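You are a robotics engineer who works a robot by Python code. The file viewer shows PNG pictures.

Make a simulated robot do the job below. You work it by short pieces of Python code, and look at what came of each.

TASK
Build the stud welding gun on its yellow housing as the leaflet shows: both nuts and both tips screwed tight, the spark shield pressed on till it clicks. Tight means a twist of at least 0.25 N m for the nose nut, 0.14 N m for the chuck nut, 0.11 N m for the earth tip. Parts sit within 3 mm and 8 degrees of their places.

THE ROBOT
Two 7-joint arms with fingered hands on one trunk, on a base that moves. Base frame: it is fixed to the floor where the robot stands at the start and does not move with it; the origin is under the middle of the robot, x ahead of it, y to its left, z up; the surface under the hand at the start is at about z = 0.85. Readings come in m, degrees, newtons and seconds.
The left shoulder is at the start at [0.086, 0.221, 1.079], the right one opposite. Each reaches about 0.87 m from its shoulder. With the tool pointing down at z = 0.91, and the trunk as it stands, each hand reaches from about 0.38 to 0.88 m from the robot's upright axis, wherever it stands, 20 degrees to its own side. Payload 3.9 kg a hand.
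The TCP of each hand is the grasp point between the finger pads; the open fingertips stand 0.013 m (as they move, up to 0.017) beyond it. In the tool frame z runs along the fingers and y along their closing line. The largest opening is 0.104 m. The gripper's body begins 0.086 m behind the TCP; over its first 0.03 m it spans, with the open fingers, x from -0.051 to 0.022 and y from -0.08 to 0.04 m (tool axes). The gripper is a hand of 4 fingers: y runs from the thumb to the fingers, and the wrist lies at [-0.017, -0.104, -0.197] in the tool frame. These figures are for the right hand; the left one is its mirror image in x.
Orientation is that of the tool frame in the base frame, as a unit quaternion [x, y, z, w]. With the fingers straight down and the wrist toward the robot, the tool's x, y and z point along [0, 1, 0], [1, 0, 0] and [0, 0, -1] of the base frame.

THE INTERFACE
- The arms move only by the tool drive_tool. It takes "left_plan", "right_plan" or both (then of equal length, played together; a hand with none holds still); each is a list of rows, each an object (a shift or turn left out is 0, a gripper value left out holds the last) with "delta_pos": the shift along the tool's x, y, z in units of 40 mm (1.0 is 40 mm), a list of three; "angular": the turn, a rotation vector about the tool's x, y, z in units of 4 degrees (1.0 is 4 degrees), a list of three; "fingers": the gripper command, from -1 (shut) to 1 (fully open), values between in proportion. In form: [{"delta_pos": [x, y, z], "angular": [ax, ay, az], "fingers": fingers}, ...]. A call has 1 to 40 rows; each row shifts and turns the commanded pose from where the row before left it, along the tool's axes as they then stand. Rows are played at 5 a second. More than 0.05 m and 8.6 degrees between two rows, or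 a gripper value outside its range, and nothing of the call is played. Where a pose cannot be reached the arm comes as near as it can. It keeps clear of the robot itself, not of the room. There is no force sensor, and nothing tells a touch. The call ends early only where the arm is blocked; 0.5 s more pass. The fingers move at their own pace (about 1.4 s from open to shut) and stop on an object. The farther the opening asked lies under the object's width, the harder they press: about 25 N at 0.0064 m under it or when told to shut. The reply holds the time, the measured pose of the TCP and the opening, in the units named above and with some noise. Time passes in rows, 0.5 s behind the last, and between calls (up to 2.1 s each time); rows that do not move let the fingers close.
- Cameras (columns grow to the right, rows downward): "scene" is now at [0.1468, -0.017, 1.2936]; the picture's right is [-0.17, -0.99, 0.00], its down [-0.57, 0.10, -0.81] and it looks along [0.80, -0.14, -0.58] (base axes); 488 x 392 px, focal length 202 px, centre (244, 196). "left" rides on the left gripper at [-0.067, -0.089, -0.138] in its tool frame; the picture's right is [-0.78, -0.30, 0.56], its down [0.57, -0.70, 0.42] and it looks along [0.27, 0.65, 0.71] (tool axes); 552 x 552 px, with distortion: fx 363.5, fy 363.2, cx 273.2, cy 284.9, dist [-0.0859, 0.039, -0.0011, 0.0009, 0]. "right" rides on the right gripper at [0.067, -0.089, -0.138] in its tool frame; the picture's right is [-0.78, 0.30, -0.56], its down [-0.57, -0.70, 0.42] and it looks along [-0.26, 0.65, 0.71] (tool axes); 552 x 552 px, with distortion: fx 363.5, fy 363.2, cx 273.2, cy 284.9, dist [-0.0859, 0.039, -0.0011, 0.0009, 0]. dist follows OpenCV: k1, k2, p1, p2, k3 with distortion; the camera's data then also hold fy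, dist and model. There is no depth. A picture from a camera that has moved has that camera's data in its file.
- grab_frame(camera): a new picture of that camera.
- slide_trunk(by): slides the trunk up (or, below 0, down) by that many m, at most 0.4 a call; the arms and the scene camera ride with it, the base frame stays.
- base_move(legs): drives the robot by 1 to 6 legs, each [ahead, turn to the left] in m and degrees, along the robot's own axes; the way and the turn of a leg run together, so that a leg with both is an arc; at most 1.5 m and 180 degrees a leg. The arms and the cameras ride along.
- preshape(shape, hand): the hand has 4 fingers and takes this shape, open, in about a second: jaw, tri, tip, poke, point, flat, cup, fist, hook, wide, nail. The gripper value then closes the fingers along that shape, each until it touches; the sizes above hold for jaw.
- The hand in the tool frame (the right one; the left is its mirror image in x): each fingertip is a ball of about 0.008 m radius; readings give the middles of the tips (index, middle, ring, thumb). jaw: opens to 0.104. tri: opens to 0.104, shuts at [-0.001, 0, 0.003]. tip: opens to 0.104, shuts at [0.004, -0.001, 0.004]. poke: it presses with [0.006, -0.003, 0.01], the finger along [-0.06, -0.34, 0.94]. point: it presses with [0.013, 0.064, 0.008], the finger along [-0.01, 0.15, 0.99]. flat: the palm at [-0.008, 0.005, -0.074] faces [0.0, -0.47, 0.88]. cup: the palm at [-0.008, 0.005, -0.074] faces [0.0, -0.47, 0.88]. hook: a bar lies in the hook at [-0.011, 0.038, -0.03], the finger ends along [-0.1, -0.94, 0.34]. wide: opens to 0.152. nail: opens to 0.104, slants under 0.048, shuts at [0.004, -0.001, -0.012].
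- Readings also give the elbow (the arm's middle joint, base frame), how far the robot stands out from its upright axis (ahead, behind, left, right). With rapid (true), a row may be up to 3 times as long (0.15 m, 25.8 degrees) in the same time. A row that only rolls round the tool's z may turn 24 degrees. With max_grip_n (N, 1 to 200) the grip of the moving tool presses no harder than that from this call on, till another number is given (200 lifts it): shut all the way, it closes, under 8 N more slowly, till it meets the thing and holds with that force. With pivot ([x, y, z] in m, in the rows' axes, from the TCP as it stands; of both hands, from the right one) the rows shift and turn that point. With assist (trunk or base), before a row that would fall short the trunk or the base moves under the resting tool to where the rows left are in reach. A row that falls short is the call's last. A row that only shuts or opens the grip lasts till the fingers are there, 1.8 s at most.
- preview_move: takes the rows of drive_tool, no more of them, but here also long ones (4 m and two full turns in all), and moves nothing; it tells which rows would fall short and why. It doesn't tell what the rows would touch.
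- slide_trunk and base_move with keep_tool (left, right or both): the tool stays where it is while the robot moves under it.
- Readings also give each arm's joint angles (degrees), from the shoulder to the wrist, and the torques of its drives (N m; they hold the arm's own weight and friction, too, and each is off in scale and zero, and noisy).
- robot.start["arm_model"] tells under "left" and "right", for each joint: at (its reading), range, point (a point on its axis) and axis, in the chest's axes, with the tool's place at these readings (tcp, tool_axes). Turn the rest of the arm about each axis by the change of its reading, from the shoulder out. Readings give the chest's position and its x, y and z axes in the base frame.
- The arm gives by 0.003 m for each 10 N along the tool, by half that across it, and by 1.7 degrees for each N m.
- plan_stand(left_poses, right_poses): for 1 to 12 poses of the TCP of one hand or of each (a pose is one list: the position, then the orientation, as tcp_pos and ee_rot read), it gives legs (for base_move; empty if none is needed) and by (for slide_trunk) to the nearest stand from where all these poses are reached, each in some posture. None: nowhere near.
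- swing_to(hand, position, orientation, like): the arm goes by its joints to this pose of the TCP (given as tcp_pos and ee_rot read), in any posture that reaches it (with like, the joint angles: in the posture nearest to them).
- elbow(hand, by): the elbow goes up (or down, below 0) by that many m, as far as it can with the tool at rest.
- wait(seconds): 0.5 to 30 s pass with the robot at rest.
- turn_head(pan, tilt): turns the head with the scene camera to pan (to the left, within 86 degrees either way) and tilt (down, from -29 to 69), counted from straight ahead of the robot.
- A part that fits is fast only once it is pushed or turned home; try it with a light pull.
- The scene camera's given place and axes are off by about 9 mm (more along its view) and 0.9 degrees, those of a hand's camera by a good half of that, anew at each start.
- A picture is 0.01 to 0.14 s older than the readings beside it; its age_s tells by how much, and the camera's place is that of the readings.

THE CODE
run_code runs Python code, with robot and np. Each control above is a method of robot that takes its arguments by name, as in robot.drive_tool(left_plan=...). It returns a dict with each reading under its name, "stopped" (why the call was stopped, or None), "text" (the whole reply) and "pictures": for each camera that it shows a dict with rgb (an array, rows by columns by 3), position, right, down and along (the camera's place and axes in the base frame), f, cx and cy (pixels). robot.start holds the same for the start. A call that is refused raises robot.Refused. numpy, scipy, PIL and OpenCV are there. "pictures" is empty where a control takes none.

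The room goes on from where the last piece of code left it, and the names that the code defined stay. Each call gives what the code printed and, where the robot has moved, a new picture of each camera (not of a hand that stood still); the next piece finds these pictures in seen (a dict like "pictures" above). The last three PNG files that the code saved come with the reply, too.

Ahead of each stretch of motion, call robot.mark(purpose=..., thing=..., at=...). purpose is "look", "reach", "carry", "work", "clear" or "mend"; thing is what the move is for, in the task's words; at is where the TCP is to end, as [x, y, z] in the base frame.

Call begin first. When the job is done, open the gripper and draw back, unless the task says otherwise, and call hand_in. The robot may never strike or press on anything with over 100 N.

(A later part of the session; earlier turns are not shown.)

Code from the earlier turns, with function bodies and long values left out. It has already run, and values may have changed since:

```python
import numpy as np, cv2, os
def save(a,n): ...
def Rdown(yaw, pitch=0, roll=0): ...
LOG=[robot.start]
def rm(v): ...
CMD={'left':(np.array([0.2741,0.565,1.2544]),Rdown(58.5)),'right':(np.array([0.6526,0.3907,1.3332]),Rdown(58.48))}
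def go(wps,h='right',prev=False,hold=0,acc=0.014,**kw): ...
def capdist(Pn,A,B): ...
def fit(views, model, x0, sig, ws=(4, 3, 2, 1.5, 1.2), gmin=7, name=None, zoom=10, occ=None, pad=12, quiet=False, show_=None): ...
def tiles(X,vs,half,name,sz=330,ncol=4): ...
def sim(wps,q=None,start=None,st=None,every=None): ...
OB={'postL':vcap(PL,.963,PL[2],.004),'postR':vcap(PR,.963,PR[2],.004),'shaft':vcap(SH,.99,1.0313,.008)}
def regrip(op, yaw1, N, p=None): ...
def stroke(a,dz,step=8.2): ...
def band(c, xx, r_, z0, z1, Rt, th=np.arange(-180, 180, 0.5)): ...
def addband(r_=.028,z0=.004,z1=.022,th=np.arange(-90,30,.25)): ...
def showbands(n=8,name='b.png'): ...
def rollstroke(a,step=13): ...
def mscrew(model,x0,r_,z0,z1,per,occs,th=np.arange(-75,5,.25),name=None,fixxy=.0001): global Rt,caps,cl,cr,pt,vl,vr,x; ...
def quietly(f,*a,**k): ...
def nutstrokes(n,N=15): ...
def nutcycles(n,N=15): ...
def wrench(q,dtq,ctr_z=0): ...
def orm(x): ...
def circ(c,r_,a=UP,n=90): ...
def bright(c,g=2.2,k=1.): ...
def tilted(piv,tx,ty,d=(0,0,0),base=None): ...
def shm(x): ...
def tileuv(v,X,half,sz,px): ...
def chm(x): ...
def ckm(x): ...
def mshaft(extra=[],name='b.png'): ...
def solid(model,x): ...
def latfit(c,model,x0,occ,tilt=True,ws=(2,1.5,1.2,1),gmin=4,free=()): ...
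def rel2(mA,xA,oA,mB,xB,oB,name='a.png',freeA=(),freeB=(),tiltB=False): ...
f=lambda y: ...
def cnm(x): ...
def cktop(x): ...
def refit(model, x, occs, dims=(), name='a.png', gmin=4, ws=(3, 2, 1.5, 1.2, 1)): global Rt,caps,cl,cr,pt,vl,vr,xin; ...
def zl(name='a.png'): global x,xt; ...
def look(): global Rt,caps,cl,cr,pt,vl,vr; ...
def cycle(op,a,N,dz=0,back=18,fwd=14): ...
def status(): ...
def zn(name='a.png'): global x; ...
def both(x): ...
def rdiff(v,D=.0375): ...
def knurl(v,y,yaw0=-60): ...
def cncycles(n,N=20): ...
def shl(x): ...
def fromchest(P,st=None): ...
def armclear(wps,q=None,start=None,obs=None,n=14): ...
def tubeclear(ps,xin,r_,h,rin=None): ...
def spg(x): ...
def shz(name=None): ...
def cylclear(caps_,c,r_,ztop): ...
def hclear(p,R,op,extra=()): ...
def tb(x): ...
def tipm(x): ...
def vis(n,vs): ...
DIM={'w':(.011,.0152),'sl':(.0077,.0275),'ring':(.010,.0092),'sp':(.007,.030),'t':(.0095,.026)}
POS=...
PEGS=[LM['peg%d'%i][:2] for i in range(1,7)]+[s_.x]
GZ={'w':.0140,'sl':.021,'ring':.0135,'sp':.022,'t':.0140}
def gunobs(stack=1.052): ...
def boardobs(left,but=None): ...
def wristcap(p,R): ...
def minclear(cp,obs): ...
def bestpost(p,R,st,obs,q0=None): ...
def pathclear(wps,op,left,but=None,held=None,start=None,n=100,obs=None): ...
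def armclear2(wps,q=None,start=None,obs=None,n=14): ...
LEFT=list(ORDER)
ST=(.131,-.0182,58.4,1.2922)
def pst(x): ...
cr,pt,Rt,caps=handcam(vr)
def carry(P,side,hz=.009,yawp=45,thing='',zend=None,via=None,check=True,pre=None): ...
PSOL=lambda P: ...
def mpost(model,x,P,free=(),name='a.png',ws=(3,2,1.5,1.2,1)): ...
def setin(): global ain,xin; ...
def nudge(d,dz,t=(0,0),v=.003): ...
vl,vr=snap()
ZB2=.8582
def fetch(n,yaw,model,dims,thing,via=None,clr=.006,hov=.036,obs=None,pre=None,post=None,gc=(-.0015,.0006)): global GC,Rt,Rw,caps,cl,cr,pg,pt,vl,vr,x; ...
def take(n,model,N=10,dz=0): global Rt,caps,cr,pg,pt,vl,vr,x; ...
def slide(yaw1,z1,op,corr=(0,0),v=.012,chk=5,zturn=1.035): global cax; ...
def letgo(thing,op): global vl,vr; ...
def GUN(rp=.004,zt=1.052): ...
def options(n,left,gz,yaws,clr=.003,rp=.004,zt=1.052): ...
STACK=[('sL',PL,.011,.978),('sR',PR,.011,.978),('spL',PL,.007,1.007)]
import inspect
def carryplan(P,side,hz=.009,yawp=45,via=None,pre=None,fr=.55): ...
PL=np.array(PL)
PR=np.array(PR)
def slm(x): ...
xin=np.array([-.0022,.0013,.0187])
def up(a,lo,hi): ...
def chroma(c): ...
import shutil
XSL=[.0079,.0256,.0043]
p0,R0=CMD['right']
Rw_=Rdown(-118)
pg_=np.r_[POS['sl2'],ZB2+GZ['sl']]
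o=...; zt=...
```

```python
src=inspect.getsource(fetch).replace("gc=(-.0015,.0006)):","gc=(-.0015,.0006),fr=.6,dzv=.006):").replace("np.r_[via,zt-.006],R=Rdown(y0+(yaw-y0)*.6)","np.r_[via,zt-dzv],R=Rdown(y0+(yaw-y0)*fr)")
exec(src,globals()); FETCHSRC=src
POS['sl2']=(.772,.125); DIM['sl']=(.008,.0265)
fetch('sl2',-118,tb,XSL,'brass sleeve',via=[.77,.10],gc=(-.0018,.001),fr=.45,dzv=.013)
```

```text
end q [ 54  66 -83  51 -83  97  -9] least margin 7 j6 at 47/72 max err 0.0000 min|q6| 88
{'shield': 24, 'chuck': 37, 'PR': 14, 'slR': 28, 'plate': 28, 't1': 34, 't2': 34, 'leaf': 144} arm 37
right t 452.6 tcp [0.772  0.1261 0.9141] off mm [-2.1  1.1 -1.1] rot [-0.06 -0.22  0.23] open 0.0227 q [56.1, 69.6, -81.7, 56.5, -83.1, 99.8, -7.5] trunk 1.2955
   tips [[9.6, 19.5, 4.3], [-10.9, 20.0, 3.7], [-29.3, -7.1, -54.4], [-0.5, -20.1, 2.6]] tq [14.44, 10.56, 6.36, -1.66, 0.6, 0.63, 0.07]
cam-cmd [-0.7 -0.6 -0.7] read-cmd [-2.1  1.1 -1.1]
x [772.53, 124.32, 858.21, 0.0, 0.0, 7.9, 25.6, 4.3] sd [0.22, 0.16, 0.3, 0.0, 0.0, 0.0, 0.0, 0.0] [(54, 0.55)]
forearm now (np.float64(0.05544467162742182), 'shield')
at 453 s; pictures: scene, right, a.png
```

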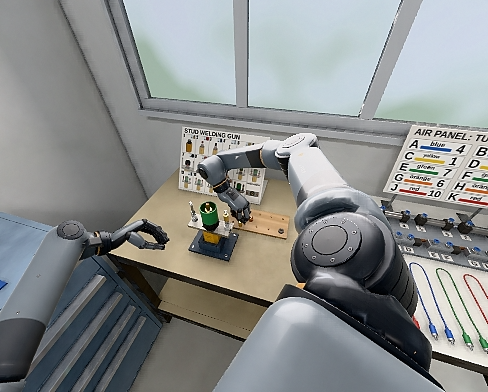

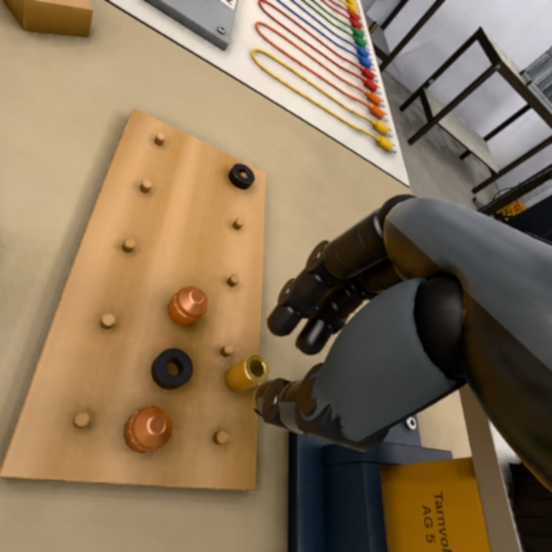

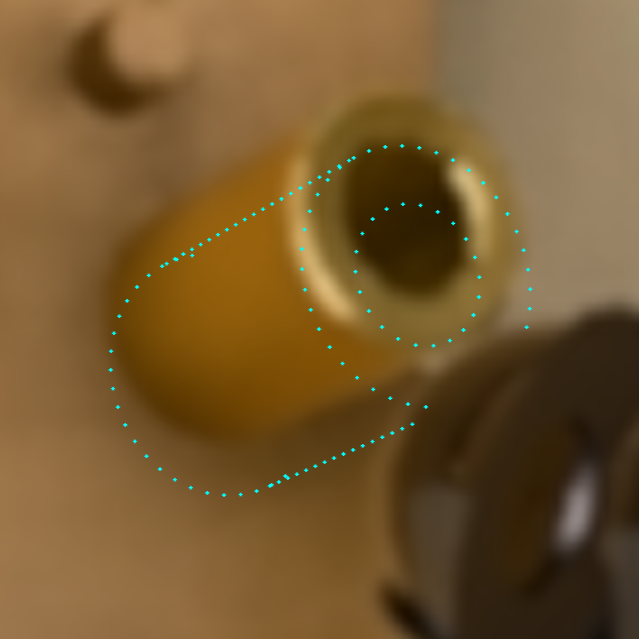

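```python
x=fit([cr],tb,np.r_[.772,.1205,ZB2,0,0,XSL],[.003,.003,.0003,.01,.01,0,0,0],occ=[([],caps)],gmin=4,ws=(3,2,1.5,1.2,1),name='a.png')
ims=[fit.im]
XT=[.0097,.0155,.0088,.0175,.0038,.025]; XR=[.0105,.0088,.005]
for n,m,dm in (('ring2',tb,XR),('t1',tipm,XT),('t2',tipm,XT)):
    y=fit([cr],m,np.r_[POS[n],ZB2,0,0,dm],[.003,.003,.0003,0,0]+[0]*len(dm),occ=[([],caps)],gmin=4,ws=(7,5,3,2,1.5,1.2,1),name='b.png'); ims.append(fit.im); print(n,POS[n])
save(np.hstack([cv2.resize(i,(400,400)) for i in ims]),'a.png')
```

```text
x [772.81, 120.94, 858.22, 5.18, 10.22, 7.9, 25.6, 4.3] sd [0.2, 0.14, 0.29, 5.76, 5.73, 0.0, 0.0, 0.0] [(121, 0.26)]
x [813.44, 117.55, 857.98, 0.0, 0.0, 10.5, 8.8, 5.0] sd [0.11, 0.09, 0.29, 0.0, 0.0, 0.0, 0.0, 0.0] [(117, 0.29)]
ring2 (0.8147, 0.1175)
x [826.72, 149.46, 858.16, 0.0, 0.0, 9.7, 15.5, 8.8, 17.5, 3.8, 25.0] sd [0.09, 0.07, 0.29, 0.0, 0.0, 0.0, 0.0, 0.0, 0.0, 0.0, 0.0] [(112, 0.32)]
t1 (0.8245, 0.1492)
x [806.11, 80.9, 858.22, 0.0, 0.0, 9.7, 15.5, 8.8, 17.5, 3.8, 25.0] sd [0.12, 0.17, 0.29, 0.0, 0.0, 0.0, 0.0, 0.0, 0.0, 0.0, 0.0] [(114, 0.28)]
t2 (0.807, 0.0803)
at 453 s; pictures: b.png, a.png
```

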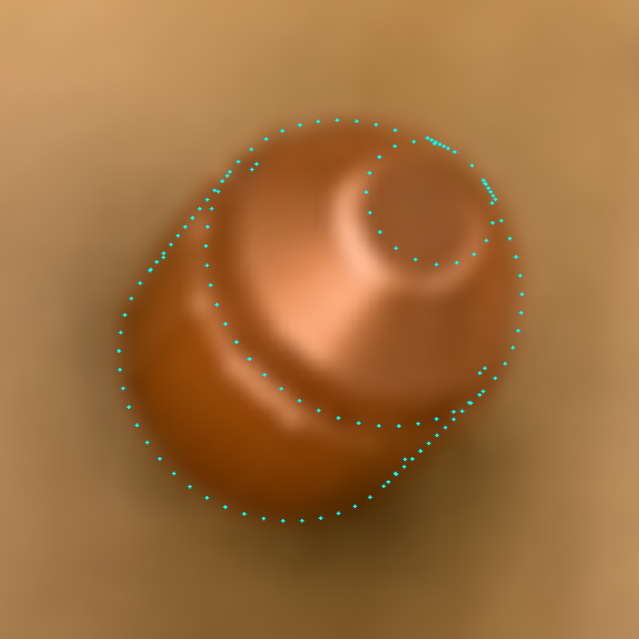

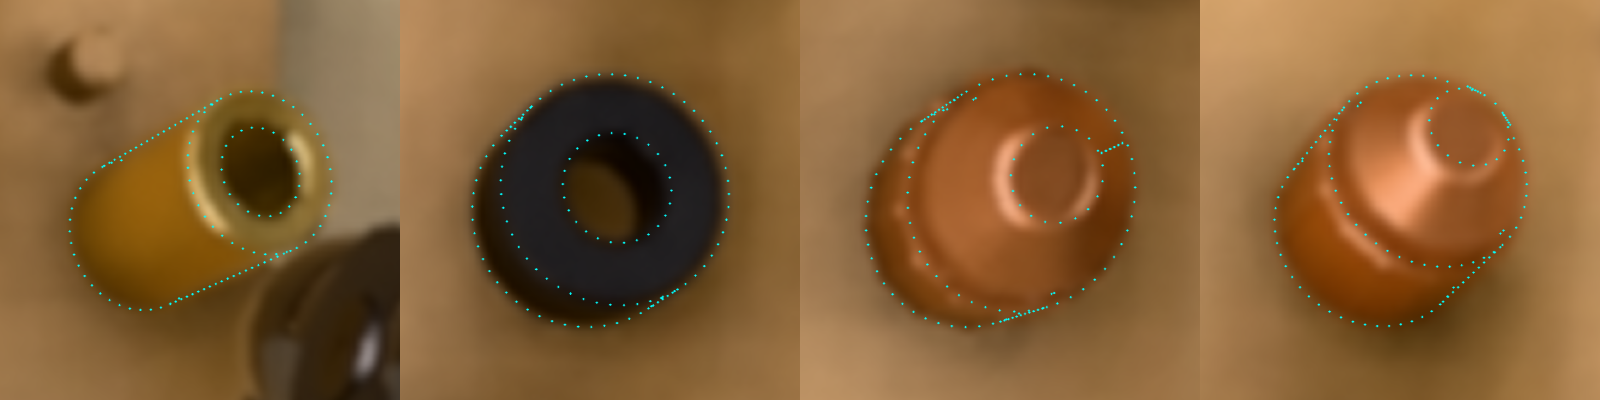

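```python
POS.update(ring2=(.8134,.1176),t1=(.8267,.1495),t2=(.8061,.0809),sl2=(.7728,.1209))
x[3:5]=0
take('sl2',tb,N=10,dz=.001)
x0=x.copy(); x0[2]+=.002
x=fit([cr],tb,x0,[.002,.002,.003,.03,.03,0,0,0],occ=[([],caps)],name='b.png',gmin=4,ws=(4,3,2,1.5,1.2)); setin(); print(xin*1e3)
```

```text
right t 453.7 tcp [0.7748 0.1214 0.8784] off mm [-0.1  0.4 -1.8] rot [-0.06 -0.22  0.23] open 0.0227 q [53.7, 65.8, -82.3, 51.5, -83.5, 96.8, -9.2] trunk 1.2955
   tips [[9.6, 19.5, 4.3], [-10.9, 20.0, 3.7], [-29.3, -7.1, -54.4], [-0.5, -20.1, 2.6]] tq [15.28, 10.91, 5.78, -1.51, 0.55, 0.7, 0.11]
right t 454.8 tcp [0.7733 0.1222 0.8788] off mm [-1.6  1.2 -1.4] rot [-0.06 -0.22  0.23] open 0.005 q [53.8, 65.9, -82.3, 51.6, -83.5, 96.8, -9.2] trunk 1.2955
   tips [[8.2, 12.1, 3.5], [-10.7, 11.0, 3.7], [-29.3, -7.1, -54.4], [-0.2, -12.3, 3.3]] tq [14.37, 10.35, 5.43, -1.8, 0.59, 0.53, 0.07]
(array([-0.00066544,  0.00150613,  0.0035    ]), np.float64(0.01381397706345839))
cam-cmd [-1.3  1.1 -0.6] read-cmd [-1.6  1.2 -1.4]
x [771.6, 119.64, 858.26, 18.73, 8.71, 7.9, 25.6, 4.3] sd [0.27, 0.18, 0.29, 7.72, 7.75, 0.0, 0.0, 0.0] [(68, 0.17)]
xin [-2.37510188  2.69167026 21.2747486 ]
x [772.62, 120.09, 861.26, 5.6, 16.78, 7.9, 25.6, 4.3] sd [1.16, 0.61, 1.3, 13.79, 9.65, 0.0, 0.0, 0.0] [(61, 0.25)]
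[-1.67400038  1.81982774 18.27721541]
at 455 s; pictures: scene, right, a.png, b.png
```

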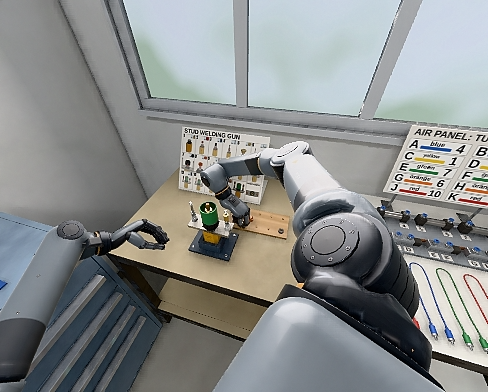

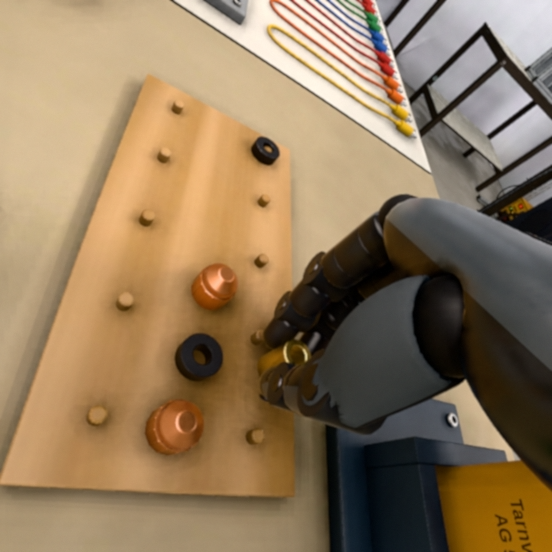

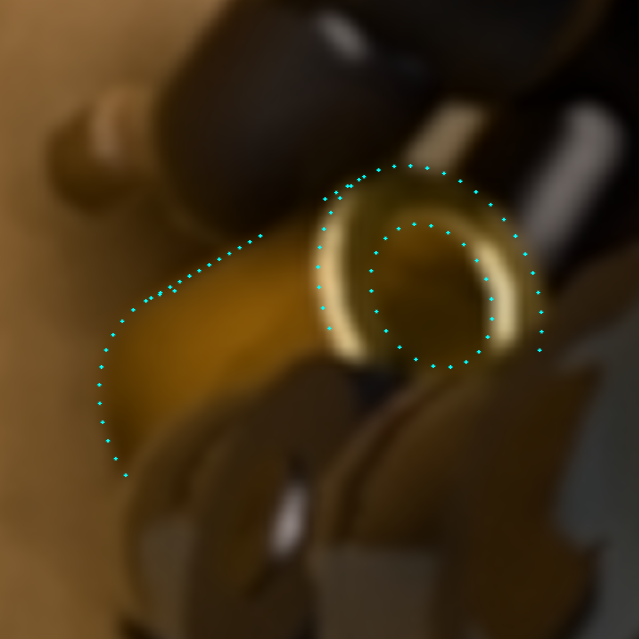

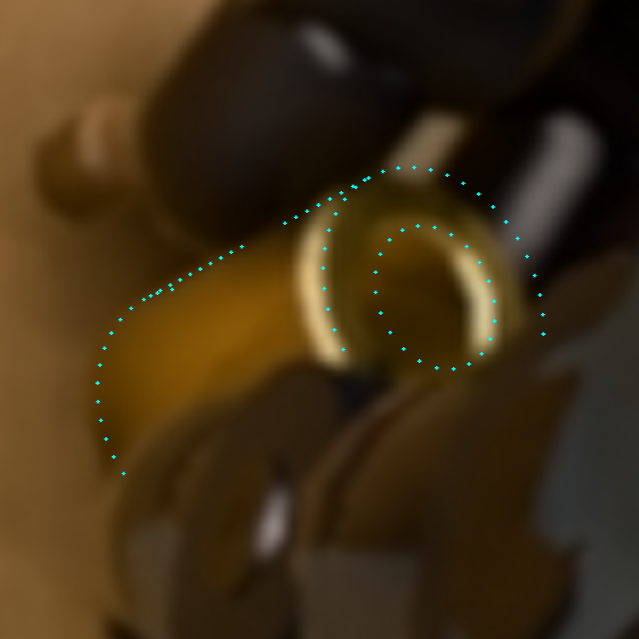

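```python
xin=np.array([-.0018,.0018,.0205]); ain=np.array([0,0,-1.])
for via in ([.80,.17],[.775,.17],[.765,.185]):
    w=carryplan(PL,'L',via=via)
```

```text
end q [  73   98  -81  112 -112   50 -123] least margin 12 j6 at 17/72 max err 0.0000 min|q6| 50
{'shield': 26, 'chuck': 38, 'PL': 0, 'plate': 23, 'leaf': 131} 40
end q [  73   98  -81  112 -112   50 -123] least margin 12 j6 at 18/72 max err 0.0000 min|q6| 50
{'shield': 26, 'chuck': 34, 'PL': 0, 'plate': 23, 'leaf': 131} 40
end q [  73   98  -82  112 -112   50 -123] least margin 11 j6 at 19/72 max err 0.0000 min|q6| 50
{'shield': 26, 'chuck': 34, 'PL': 0, 'plate': 23, 'leaf': 131} 40
at 455 s; pictures: none, as the robot has not moved
```

```python
r=carry(PL,'L',thing='brass sleeve',via=[.78,.175],zend=1.028)
x,d,t,dz=mpost(tb,x,PL)
```

```text
end q [  73   98  -81  112 -112   50 -123] least margin 12 j6 at 18/72 max err 0.0000 min|q6| 50
{'shield': 26, 'chuck': 36, 'PL': 0, 'plate': 23, 'leaf': 131} 40
right t 460.6 tcp [0.6918 0.2744 1.0802] off mm [-2.1  2.3 -0.7] rot [-0.13 -0.32 -0.28] open 0.004 q [71.6, 98.5, -77.5, 112.3, -110.8, 52.4, -123.9] trunk 1.2979
   tips [[8.0, 10.3, 5.3], [-11.5, 12.3, 3.4], [-29.4, -5.0, -64.4], [0.9, -11.2, 3.0]] tq [11.3, 6.44, 8.92, -1.92, 0.24, -0.52, 0.12]
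tool-cmd [-1.57  0.43 -1.42] [-0.09 -0.44 -0.3 ]
joint [ 695.93  271.74 1060.08] tilt [-2.96  3.88] in tool [-3.    1.95 19.43]
lateral [ 0.24 -0.4 ] -> off [ 1.08 -0.29] tilt [-0.79  3.81] dz [8.29 8.26] target [694.48 272.02] [1051.8  1051.82]
at 461 s; pictures: scene, right, a.png
```

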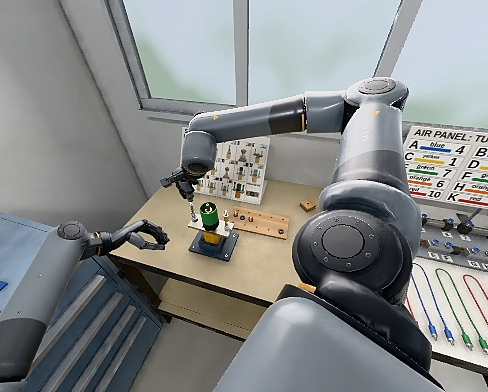

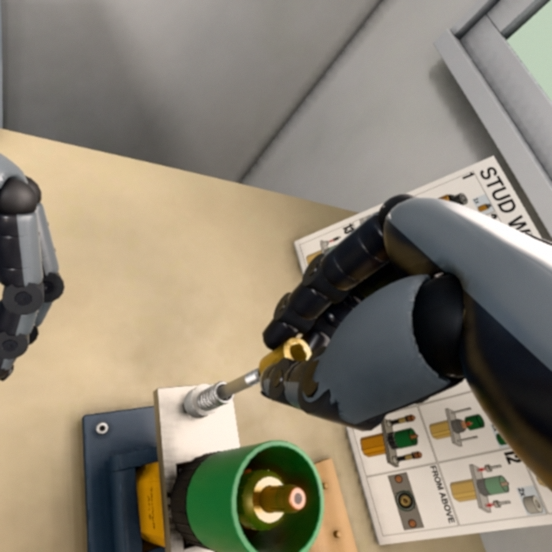

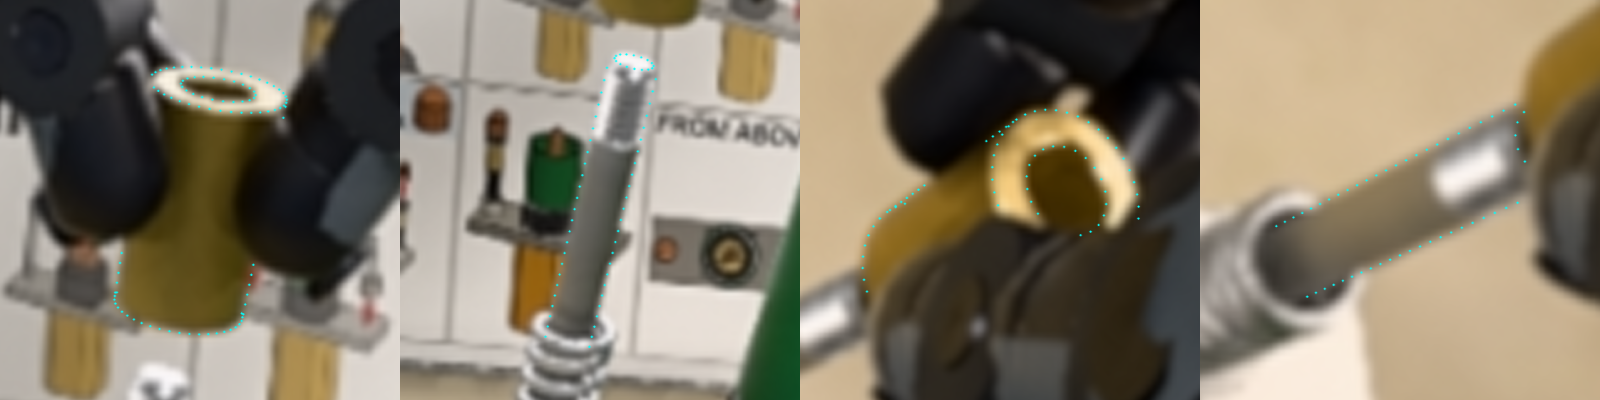

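```python
x[3:5]=t; setin()
nudge(d*np.array([.9,1.]),.0055,t=t*.85)
x,d,t,dz=mpost(tb,x,PL)
```

```text
right t 461.9 tcp [0.6917 0.2728 1.0756] off mm [-1.4  1.5  0.1] rot [-0.12 -0.35  0.07] open 0.004 q [70.0, 100.3, -77.9, 113.4, -111.6, 47.5, -122.3] trunk 1.2979
   tips [[8.0, 10.3, 5.3], [-11.5, 12.3, 3.4], [-29.4, -5.0, -64.4], [0.9, -11.2, 3.0]] tq [10.56, 5.82, 8.55, -1.49, 0.3, -0.51, 0.1]
tool-cmd [ 0.11  0.4  -0.24] [-0.1  -0.26 -0.01]
joint [ 696.94  272.1  1055.24] tilt [-2.41  0.24] in tool [-3.22  2.24 19.94]
lateral [ 0.79 -0.06] -> off [1.36 0.19] tilt [-1.1   0.47] dz [3.36 3.5 ] target [694.56 271.78] [1051.83 1051.9 ]
at 462 s; pictures: scene, right, a.png
```

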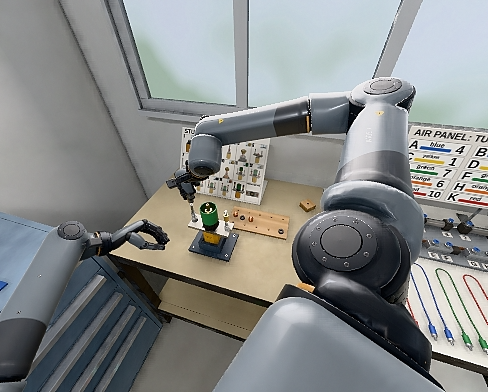

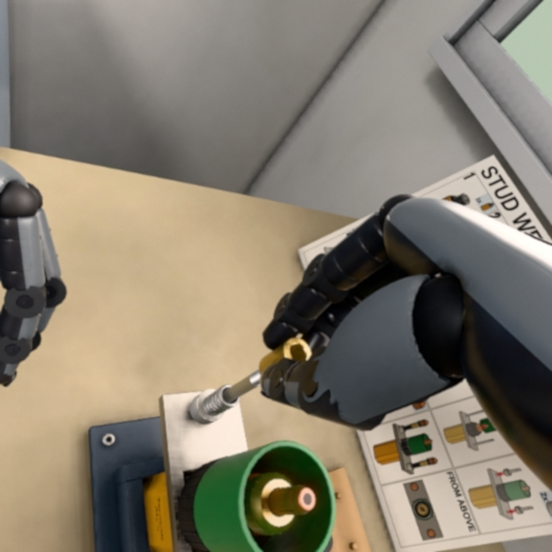

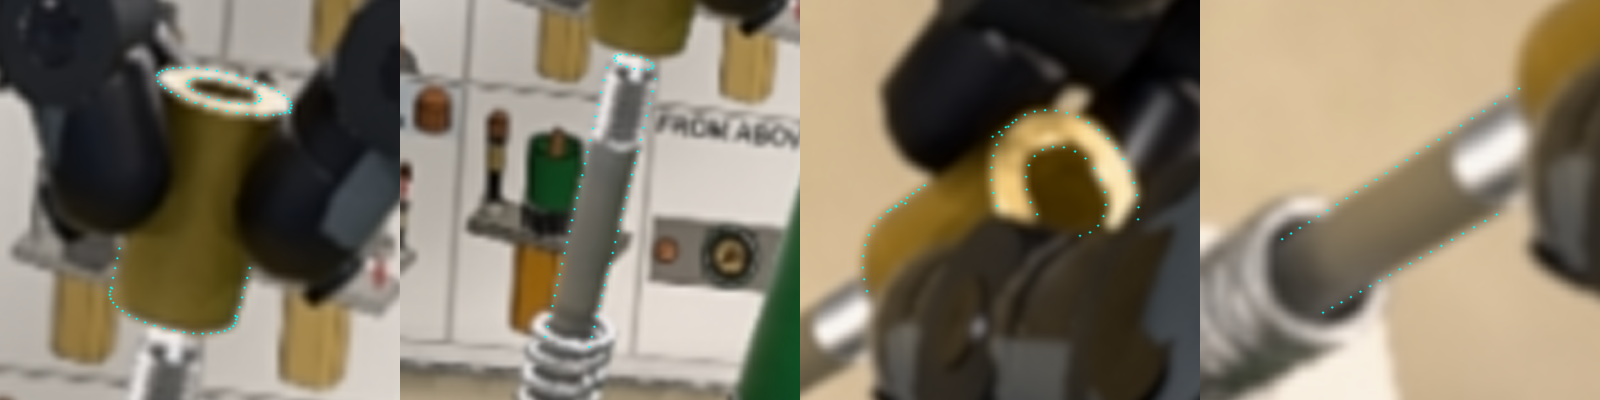

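```python
nudge(np.array([.0008,.0002]),.0085)
x,d,t,dz=mpost(tb,x,PL)
```

```text
right t 463.0 tcp [0.6918 0.2713 1.068 ] off mm [-0.5  0.2  1. ] rot [-0.18 -0.2   0.18] open 0.0044 q [69.2, 99.6, -78.2, 113.4, -113.0, 46.9, -121.1] trunk 1.2979
   tips [[7.9, 11.5, 3.7], [-11.5, 12.3, 3.4], [-29.4, -5.0, -64.4], [0.9, -11.2, 3.0]] tq [11.06, 5.91, 8.66, -1.81, 0.32, -0.51, 0.1]
tool-cmd [-0.72  0.48 -1.42] [-0.23 -0.33  0.14]
joint [ 694.96  272.13 1046.69] tilt [-2.97 -1.02] in tool [-2.78  2.16 18.82]
lateral [0.33 0.5 ] -> off [-0.2   0.47] tilt [-1.16 -0.82] dz [-5.08 -5.38] target [695.51 271.69] [1051.9 1051.9]
at 463 s; pictures: scene, right, a.png
```

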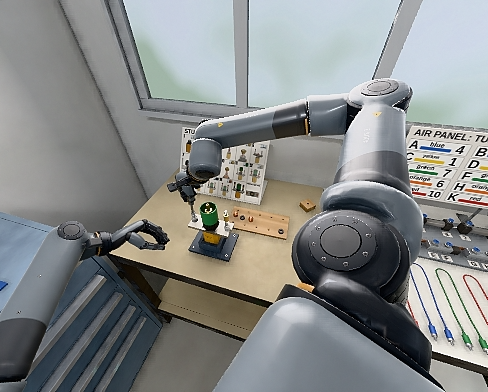

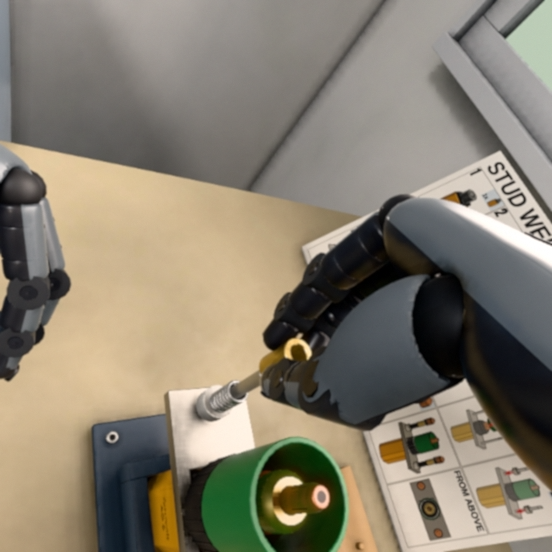

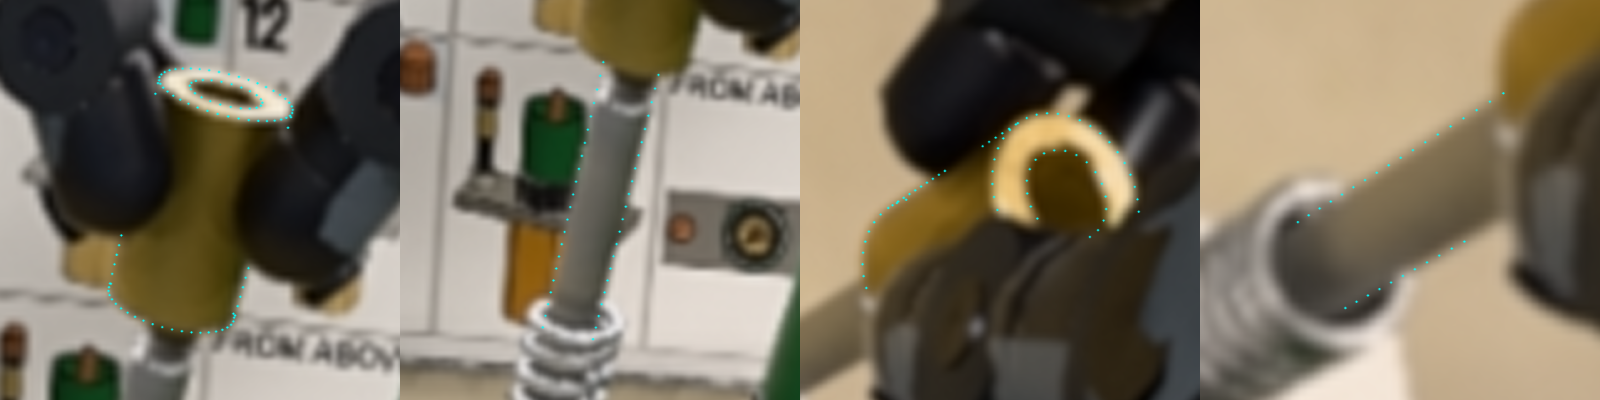

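```python
r=slide(12,1.0285,.019,corr=(.0003,-.0002))
look(); status()
tiles(np.r_[PL[:2],1.015],[vl,vr],.05,'a.png',sz=600)
```

```text
clear 7.8 open {'shield': np.float64(7.8), 'chuck': np.float64(16.4), 'PL': np.float64(6.4), 'PR': np.float64(81.4)}
end q [  68   87  -76  112 -126   74  -82] least margin 30 j4 at 23/60 max err 0.0000 min|q6| 47
right t 464.7 tcp [0.6915 0.2736 1.0294] off mm [-1.3  0.8  0.9] rot [-0.17 -0.13 -0.03] open 0.0044 q [73.8, 86.4, -83.0, 111.7, -126.0, 72.7, -80.3] trunk 1.2959
   tips [[7.9, 11.5, 3.7], [-11.5, 12.3, 3.4], [-29.4, -5.0, -64.4], [0.9, -11.2, 3.0]] tq [12.64, 5.78, 8.29, -1.03, -0.14, 0.0, 0.1]
tool-cmd [-0.76 -0.05 -0.53] [-0.15 -0.25 -0.19]
  t 464.7 tips x [  7.9 -11.5   0.9] y [ 11.5  12.3 -11.2] yaw lag -0.19 tq [-1.03, -0.14, 0.0, 0.1] dz -0.5
at 465 s; pictures: scene, right, a.png
```

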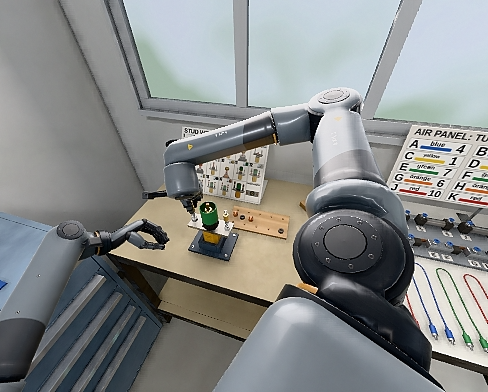

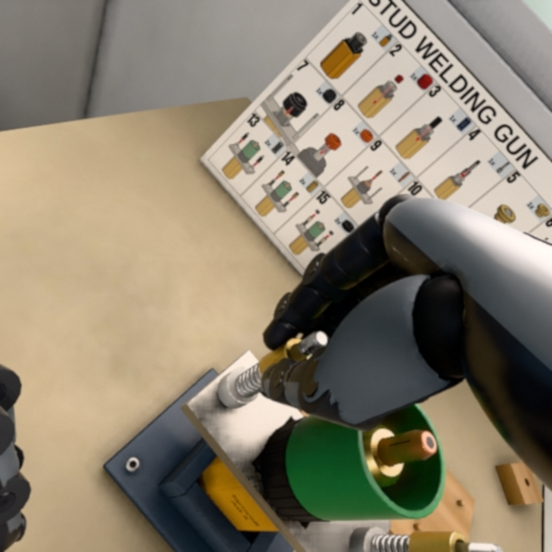

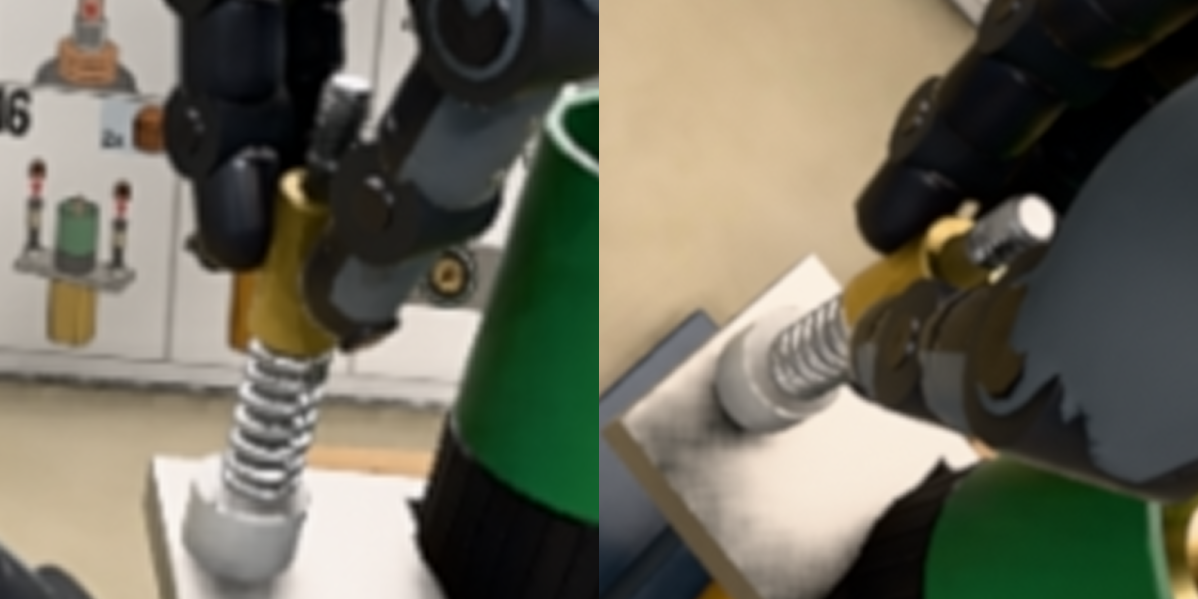

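```python
letgo('brass sleeve',.018)
STACK.append(('slL',PL,.008,1.033))
options('ring2',LEFT,.0128,[-135,-120,-110,-100,-90,-80,-70,-60,-45],clr=.004)
options('ring1',LEFT,.0128,[-60,-45,-30,-20,-10,0],clr=.004)
```

```text
ring2 -135 board -9 t1 gun 57 plate margin 20 arm 74 elbow z 1.23; arm range [(np.float64(1.24), 74), (np.float64(1.23), 73), (np.float64(1.21), 71), (np.float64(1.2), 68), (np.float64(1.19), 63)]
ring2 -120 board -9 t1 gun 60 plate margin 25 arm 62 elbow z 1.25; arm range [(np.float64(1.27), 62), (np.float64(1.25), 61), (np.float64(1.23), 59), (np.float64(1.21), 56), (np.float64(1.18), 52)]
ring2 -110 board -9 t1 gun 64 plate margin 27 arm 54 elbow z 1.26; arm range [(np.float64(1.28), 54), (np.float64(1.26), 54), (np.float64(1.24), 52), (np.float64(1.21), 48), (np.float64(1.18), 43)]
ring2 -100 board -9 t1 gun 50 shield margin 30 arm 41 elbow z 1.27; arm range [(np.float64(1.3), 41), (np.float64(1.27), 41), (np.float64(1.25), 40), (np.float64(1.22), 38), (np.float64(1.18), 34)]
ring2 -90 board -9 t1 gun 32 shield margin 32 arm 29 elbow z 1.28; arm range [(np.float64(1.31), 30), (np.float64(1.28), 29), (np.float64(1.24), 27), (np.float64(1.2), 23)]
ring2 -80 board -8 t2 gun 14 shield margin 34 arm 17 elbow z 1.29; arm range [(np.float64(1.32), 17), (np.float64(1.29), 17), (np.float64(1.25), 17), (np.float64(1.21), 13), (np.float64(1.16), 7)]
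ring2 -70 board -7 t2 gun -1 shield margin 36 arm 1 elbow z 1.29; arm range [(np.float64(1.33), 1), (np.float64(1.29), 1), (np.float64(1.25), 0), (np.float64(1.19), 1)]
ring2 -60 board -3 t2 gun -15 shield margin 38 arm -12 elbow z 1.30; arm range [(np.float64(1.34), -12), (np.float64(1.3), -12), (np.float64(1.25), -12), (np.float64(1.2), -12)]
ring2 -45 board 3 t2 gun -24 shield margin 43 arm -22 elbow z 1.30; arm range [(np.float64(1.35), -22), (np.float64(1.31), -22), (np.float64(1.26), -22), (np.float64(1.2), -22)]
ring1 -60 board 21 peg gun 52 PR margin 44 arm 54 elbow z 1.34; arm range [(np.float64(1.37), 54), (np.float64(1.34), 54), (np.float64(1.31), 54), (np.float64(1.25), 54), (np.float64(1.13), 54)]
ring1 -45 board 22 peg gun 59 plate margin 38 arm 72 elbow z 1.32; arm range [(np.float64(1.37), 72), (np.float64(1.35), 72), (np.float64(1.33), 72), (np.float64(1.29), 72), (np.float64(1.16), 72)]
ring1 -30 board 18 peg gun 51 plate margin 31 arm 95 elbow z 1.34; arm range [(np.float64(1.37), 95), (np.float64(1.36), 95), (np.float64(1.34), 95), (np.float64(1.31), 95), (np.float64(1.19), 95)]
ring1 -20 board 15 peg gun 52 plate margin 26 arm 113 elbow z 1.35; arm range [(np.float64(1.37), 113), (np.float64(1.36), 113), (np.float64(1.35), 113), (np.float64(1.32), 113), (np.float64(1.17), 113)]
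ring1 -10 board 14 peg gun 60 plate margin 22 arm 131 elbow z 1.36; arm range [(np.float64(1.37), 131), (np.float64(1.37), 131), (np.float64(1.37), 131), (np.float64(1.33), 131), (np.float64(1.16), 131)]
ring1 0 board 14 peg gun 73 plate margin 16 arm 149 elbow z 1.38; arm range [(np.float64(1.37), 149), (np.float64(1.38), 149), (np.float64(1.38), 149), (np.float64(1.38), 149), (np.float64(1.38), 149)]
at 466 s; pictures: scene, right, a.png
```

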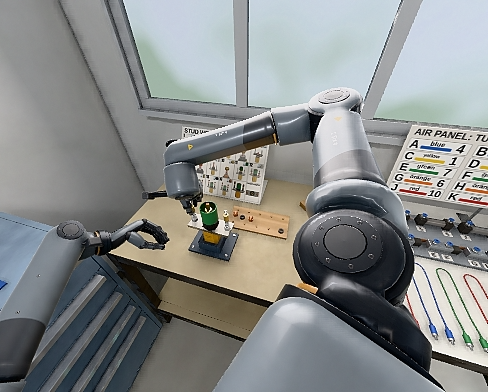

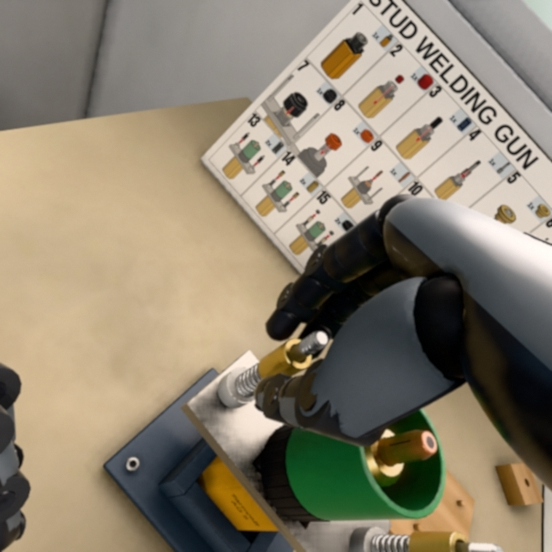

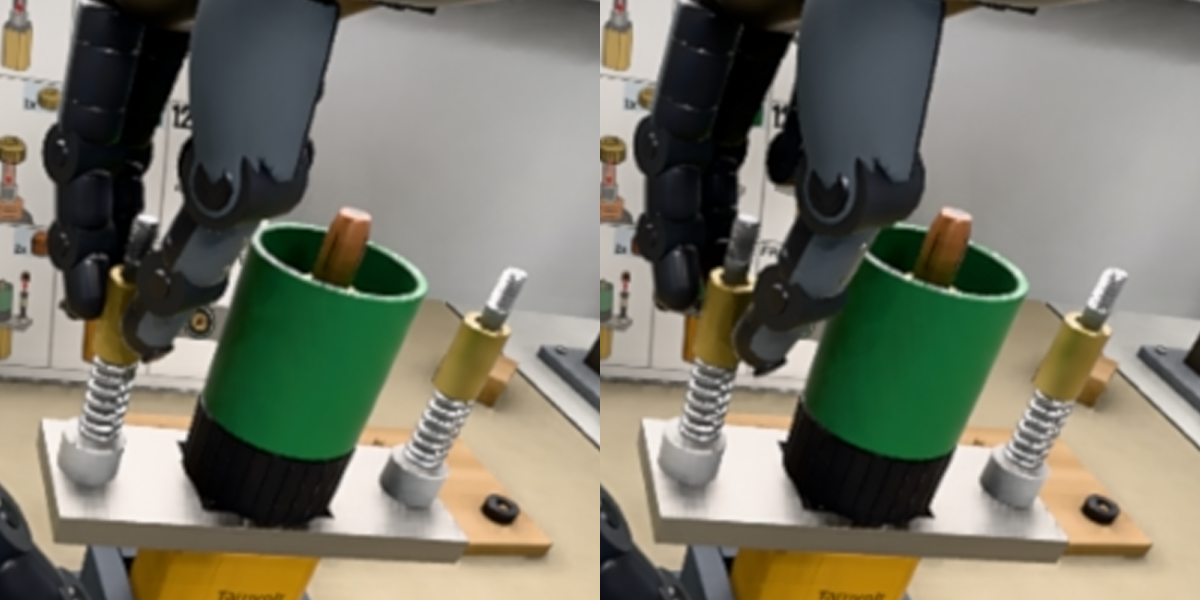

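```python
print(OB['leaf'], PEGS)
print([ (i,type(l)) for i,l in enumerate(LOG[:2])], len(LOG))
sh=set()
for l in LOG:
    if isinstance(l,dict):
        T=l.get('right_fingertips')
        if T is not None: sh.add(tuple(np.round(np.array(T)[1:3,2]/.02).astype(int)))
print(sh)
```

```text
(array([0.90611777, 0.05049209, 0.85156051]), array([1.05436742, 0.02583333, 1.1096874 ]), 0.003) [array([ 0.82600635, -0.05354399]), array([ 0.8341886 , -0.00425404]), array([0.76543014, 0.00630145]), array([0.77230981, 0.05528571]), array([0.84862042, 0.09457204]), array([0.77977089, 0.10468046]), array([0.84238824, 0.0440681 ])]
[(0, <class 'dict'>), (1, <class 'dict'>)] 191
{(np.int64(0), np.int64(-3)), (np.int64(0), np.int64(-2)), (np.int64(0), np.int64(0))}
at 466 s; pictures: none, as the robot has not moved
```

```python
def handtip(p,R,op=.03,xi=.005,xt=.002):
    h=op/2+.008; caps=[]
    t=np.array([xi,h,.004]); k=t+[.001,.008,-.017]; k2=t+[.003,.017-.12*(h-.032),-.036]; mcp=np.array([.011,.033,-.078])
    caps+=[(t,k,.0078),(k,k2,.0095),(k2,mcp,.0105)]
    t=np.array([xt,-h,.003]); k=t+[0,-.008,-.016]; k2=np.array([0,-.043-.5*(h-.032),-.046]); caps+=[(t,k,.0085),(k+[-.003,0,0],k+[.003,0,0],.0105),(k,k2,.0105),(k2+[-.005,0,0],k2+[.005,0,0],.013),(k2,np.array([0,-.028,-.088]),.016)]
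    for xx in (-.034,-.011):
        caps+=[(np.array(a),np.array(b),r_) for a,b,r_ in [([xx,.026,-.027],[xx+.003,-.003,-.033],.0095),([xx+.003,-.003,-.033],[xx+.003,-.006,-.06],.008),([xx,.026,-.027],[xx,.03,-.078],.0105)]]
    caps+=[(np.array(a),np.array(b),r_) for a,b,r_ in [([.067,-.089,-.138],[.067,-.089,-.139],.032),([.013,.028,-.082],[-.039,.028,-.082],.013),([-.039,.02,-.086],[-.039,-.04,-.118],.013),([.012,.02,-.086],[.01,-.04,-.115],.013),([-.012,-.03,-.12],[-.017,-.104,-.197],.035)]]
    return [(p+R@a,p+R@b+1e-9,r_) for a,b,r_ in caps]
def Rlean(yaw,lean): return Rdown(yaw)@rm([0,-np.radians(lean),0])   # lean>0: wrist goes toward tool +x (index side)
print((Rlean(0,10)@[0,0,-1.]))
tipobs=[(n+s,np.array(POS[n]),r_,ZB2+h) for n in ('t1','t2') for s,r_,h in (('b',.0097,.0175),('m',.007,.0215),('c',.0045,.0255))]
pegobs=[o for o in boardobs(LEFT,'ring2') if o[0]=='peg']
for yw in (-85,-75,-65,-55,-45,-30,-17,0):
  for ln in (-20,-12,0,8,15,22):
    R=Rlean(yw,ln); p=np.r_[POS['ring2'],ZB2+.010]-R@[.0035,0,.0035]; cp=handtip(p,R,.027)
    a=minclear(cp,tipobs); pg__=minclear(cp,pegobs); b=minclear(cp+wristcap(p,R),GUN())
    A,B,r_=OB['leaf']; Q=A+np.linspace(0,1,15)[:,None]*(B-A); lf=min((capdist(Q,u,v)-rr).min() for u,v,rr in cp)
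    if a[0]>.001 and b[0]>.004:
        o=bestpost(p,R,ST,GUN()); bb=max(o,key=lambda t:t[0]) if o else None
        print(yw,ln,'tips %.1f %s peg %.1f gun %d %s leaf %d'%(a[0]*1e3,a[1],pg__[0]*1e3,b[0]*1e3,b[1],lf*1e3),'margin %d arm %d'%(bb[0],bb[1]*1e3) if bb else 'none')
```

```text
[0.         0.17364818 0.98480775]
-65 8 tips 5.0 t1b peg 12.2 gun 11 shield leaf 81 margin 34 arm 14
-65 15 tips 3.2 t1b peg 12.4 gun 32 shield leaf 78 margin 31 arm 28
-65 22 tips 1.3 t1b peg 12.5 gun 54 shield leaf 75 margin 27 arm 39
-55 15 tips 7.6 t1b peg 11.1 gun 14 shield leaf 77 margin 33 arm 17
-55 22 tips 5.8 t1b peg 10.6 gun 34 shield leaf 75 margin 30 arm 25
-45 22 tips 10.5 t1b peg 9.5 gun 14 shield leaf 76 margin 33 arm 13
-17 -12 tips 1.2 t2c peg 8.5 gun 5 PR leaf 80 margin 27 arm 7
0 -12 tips 3.7 t2c peg 5.9 gun 13 shield leaf 70 margin 23 arm 42
at 466 s; pictures: none, as the robot has not moved
```

```python
GZ['ring']=.0128; XR=[.0101,.0088,.0048]
fetch('ring1',-22,tb,XR,'black ring',via=[.765,.13],gc=(-.0012,.0008),clr=.005,hov=.026,dzv=.003)
y=fit([cr],tb,x,[.003,.003,.0003,0,0,.0005,.001,.0005],occ=[([],caps)],gmin=4,ws=(2,1.5,1.2,1),name='b.png')
```

```text
end q [  47  107  -96  112 -138   54  -50] least margin 21 j4 at 45/72 max err 0.0000 min|q6| 54
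{'shield': 28, 'chuck': 21, 'PL': 15, 'slL': 29, 'peg': 30, 'leaf': 149} arm 110
right t 469.8 tcp [ 0.7582 -0.0425  0.8963] off mm [-0.2 -0.2 -0.7] rot [-0.28 -0.19  0.08] open 0.0231 q [55.4, 110.7, -102.4, 115.3, -136.9, 55.2, -53.0] trunk 1.2977
   tips [[9.1, 21.0, 3.5], [-10.3, 20.4, 4.3], [-29.5, -6.5, -54.0], [-0.1, -21.5, 3.7]] tq [6.25, 9.45, 5.52, -0.73, -0.03, 0.49, 0.09]
cam-cmd [-0.6 -0.5 -0.9] read-cmd [-0.2 -0.2 -0.7]
x [759.36, -43.91, 858.08, 0.0, 0.0, 10.1, 8.8, 4.8] sd [0.12, 0.18, 0.28, 0.0, 0.0, 0.0, 0.0, 0.0] [(89, 0.27)]
forearm now (np.float64(0.11423982438810465), 'PR')
x [759.51, -44.37, 858.08, 0.0, 0.0, 10.34, 7.68, 4.65] sd [0.12, 0.24, 0.3, 0.0, 0.0, 0.11, 0.33, 0.14] [(91, 0.12)]
at 470 s; pictures: scene, right, a.png, b.png
```

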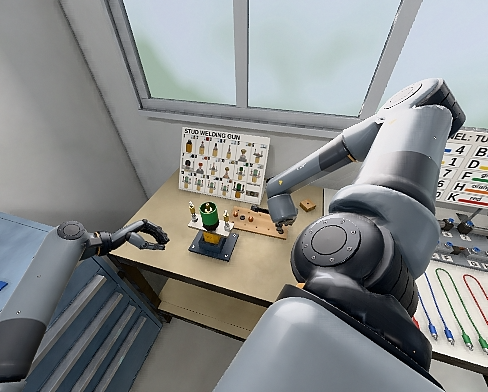

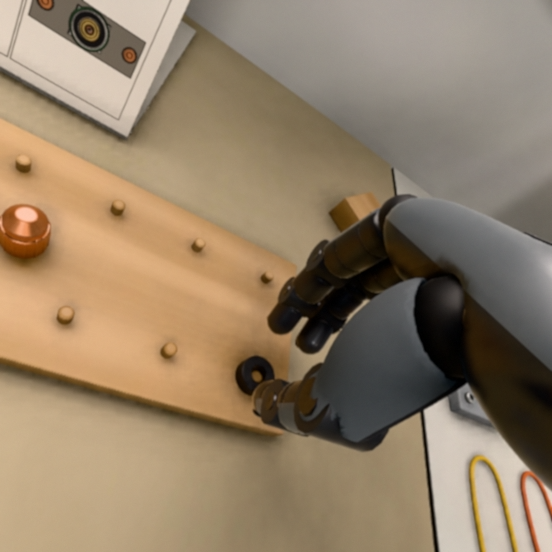

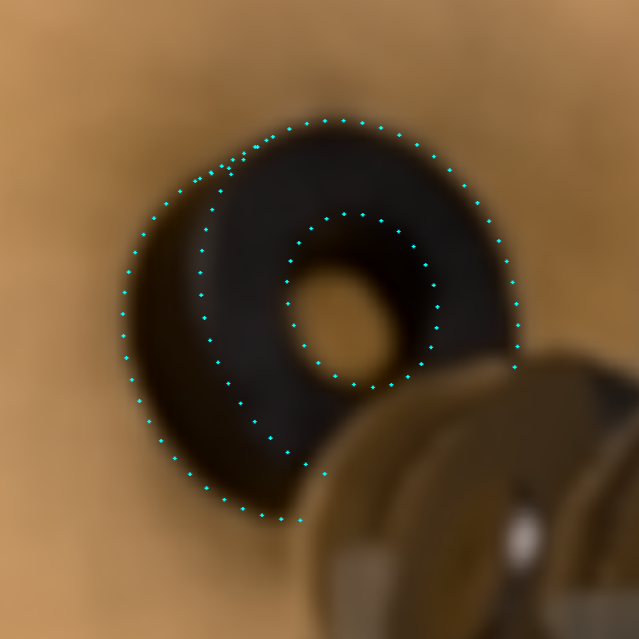

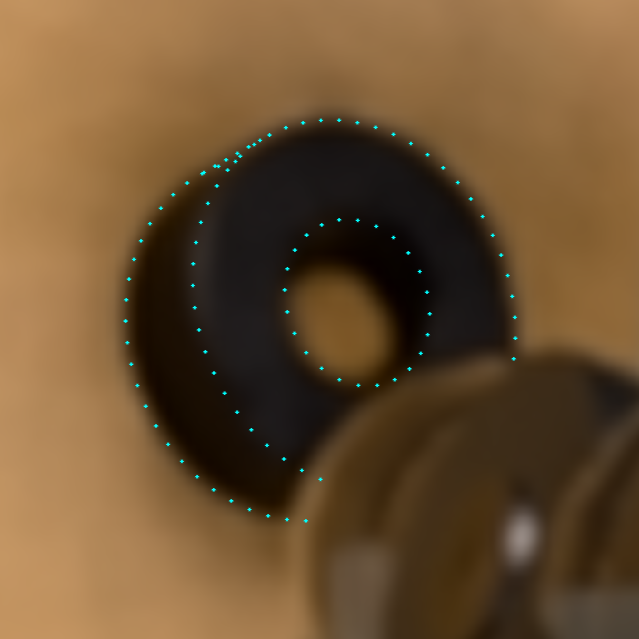

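```python
XR=[.0102,.008,.0047]; x=y.copy(); x[5:]=XR; x[1]+=.0002
GZ['ring']=.0126
take('ring1',tb,N=8)
tiles(x[:3]+[0,0,.006],[cr],.03,'b.png',sz=640)
```

```text
right t 470.9 tcp [ 0.7567 -0.0418  0.8731] off mm [-2.5  1.   2.3] rot [-0.22 -0.29  0.08] open 0.0235 q [53.3, 106.0, -103.1, 112.0, -139.2, 54.2, -49.1] trunk 1.2976
   tips [[9.1, 21.0, 3.5], [-10.3, 20.4, 4.3], [-29.5, -6.5, -54.0], [-0.1, -21.5, 3.7]] tq [5.26, 8.66, 4.2, -0.67, 0.12, 0.16, -0.06]
right t 471.6 tcp [ 0.7574 -0.0416  0.8736] off mm [-1.8  1.2  2.8] rot [ 0.06 -0.1   0.14] open 0.0066 q [53.3, 106.3, -103.0, 112.2, -139.0, 53.8, -49.3] trunk 1.2976
   tips [[7.7, 13.2, 5.6], [-11.2, 13.8, 5.1], [-29.5, -6.5, -54.0], [-1.3, -18.0, 3.8]] tq [4.47, 8.54, 3.09, -1.3, 0.14, 0.32, -0.13]
(array([-0.00220526, -0.00084079,  0.00483333]), np.float64(0.017183073277835605))
cam-cmd [-1.3  2.3  2.5] read-cmd [-1.8  1.2  2.8]
x [758.78, -45.49, 858.1, 3.33, 11.15, 10.2, 8.0, 4.7] sd [0.22, 0.22, 0.29, 19.11, 16.14, 0.0, 0.0, 0.0] [(50, 0.41)]
xin [-2.73264576  0.59751236 14.48149348]
at 472 s; pictures: scene, right, a.png, b.png
```

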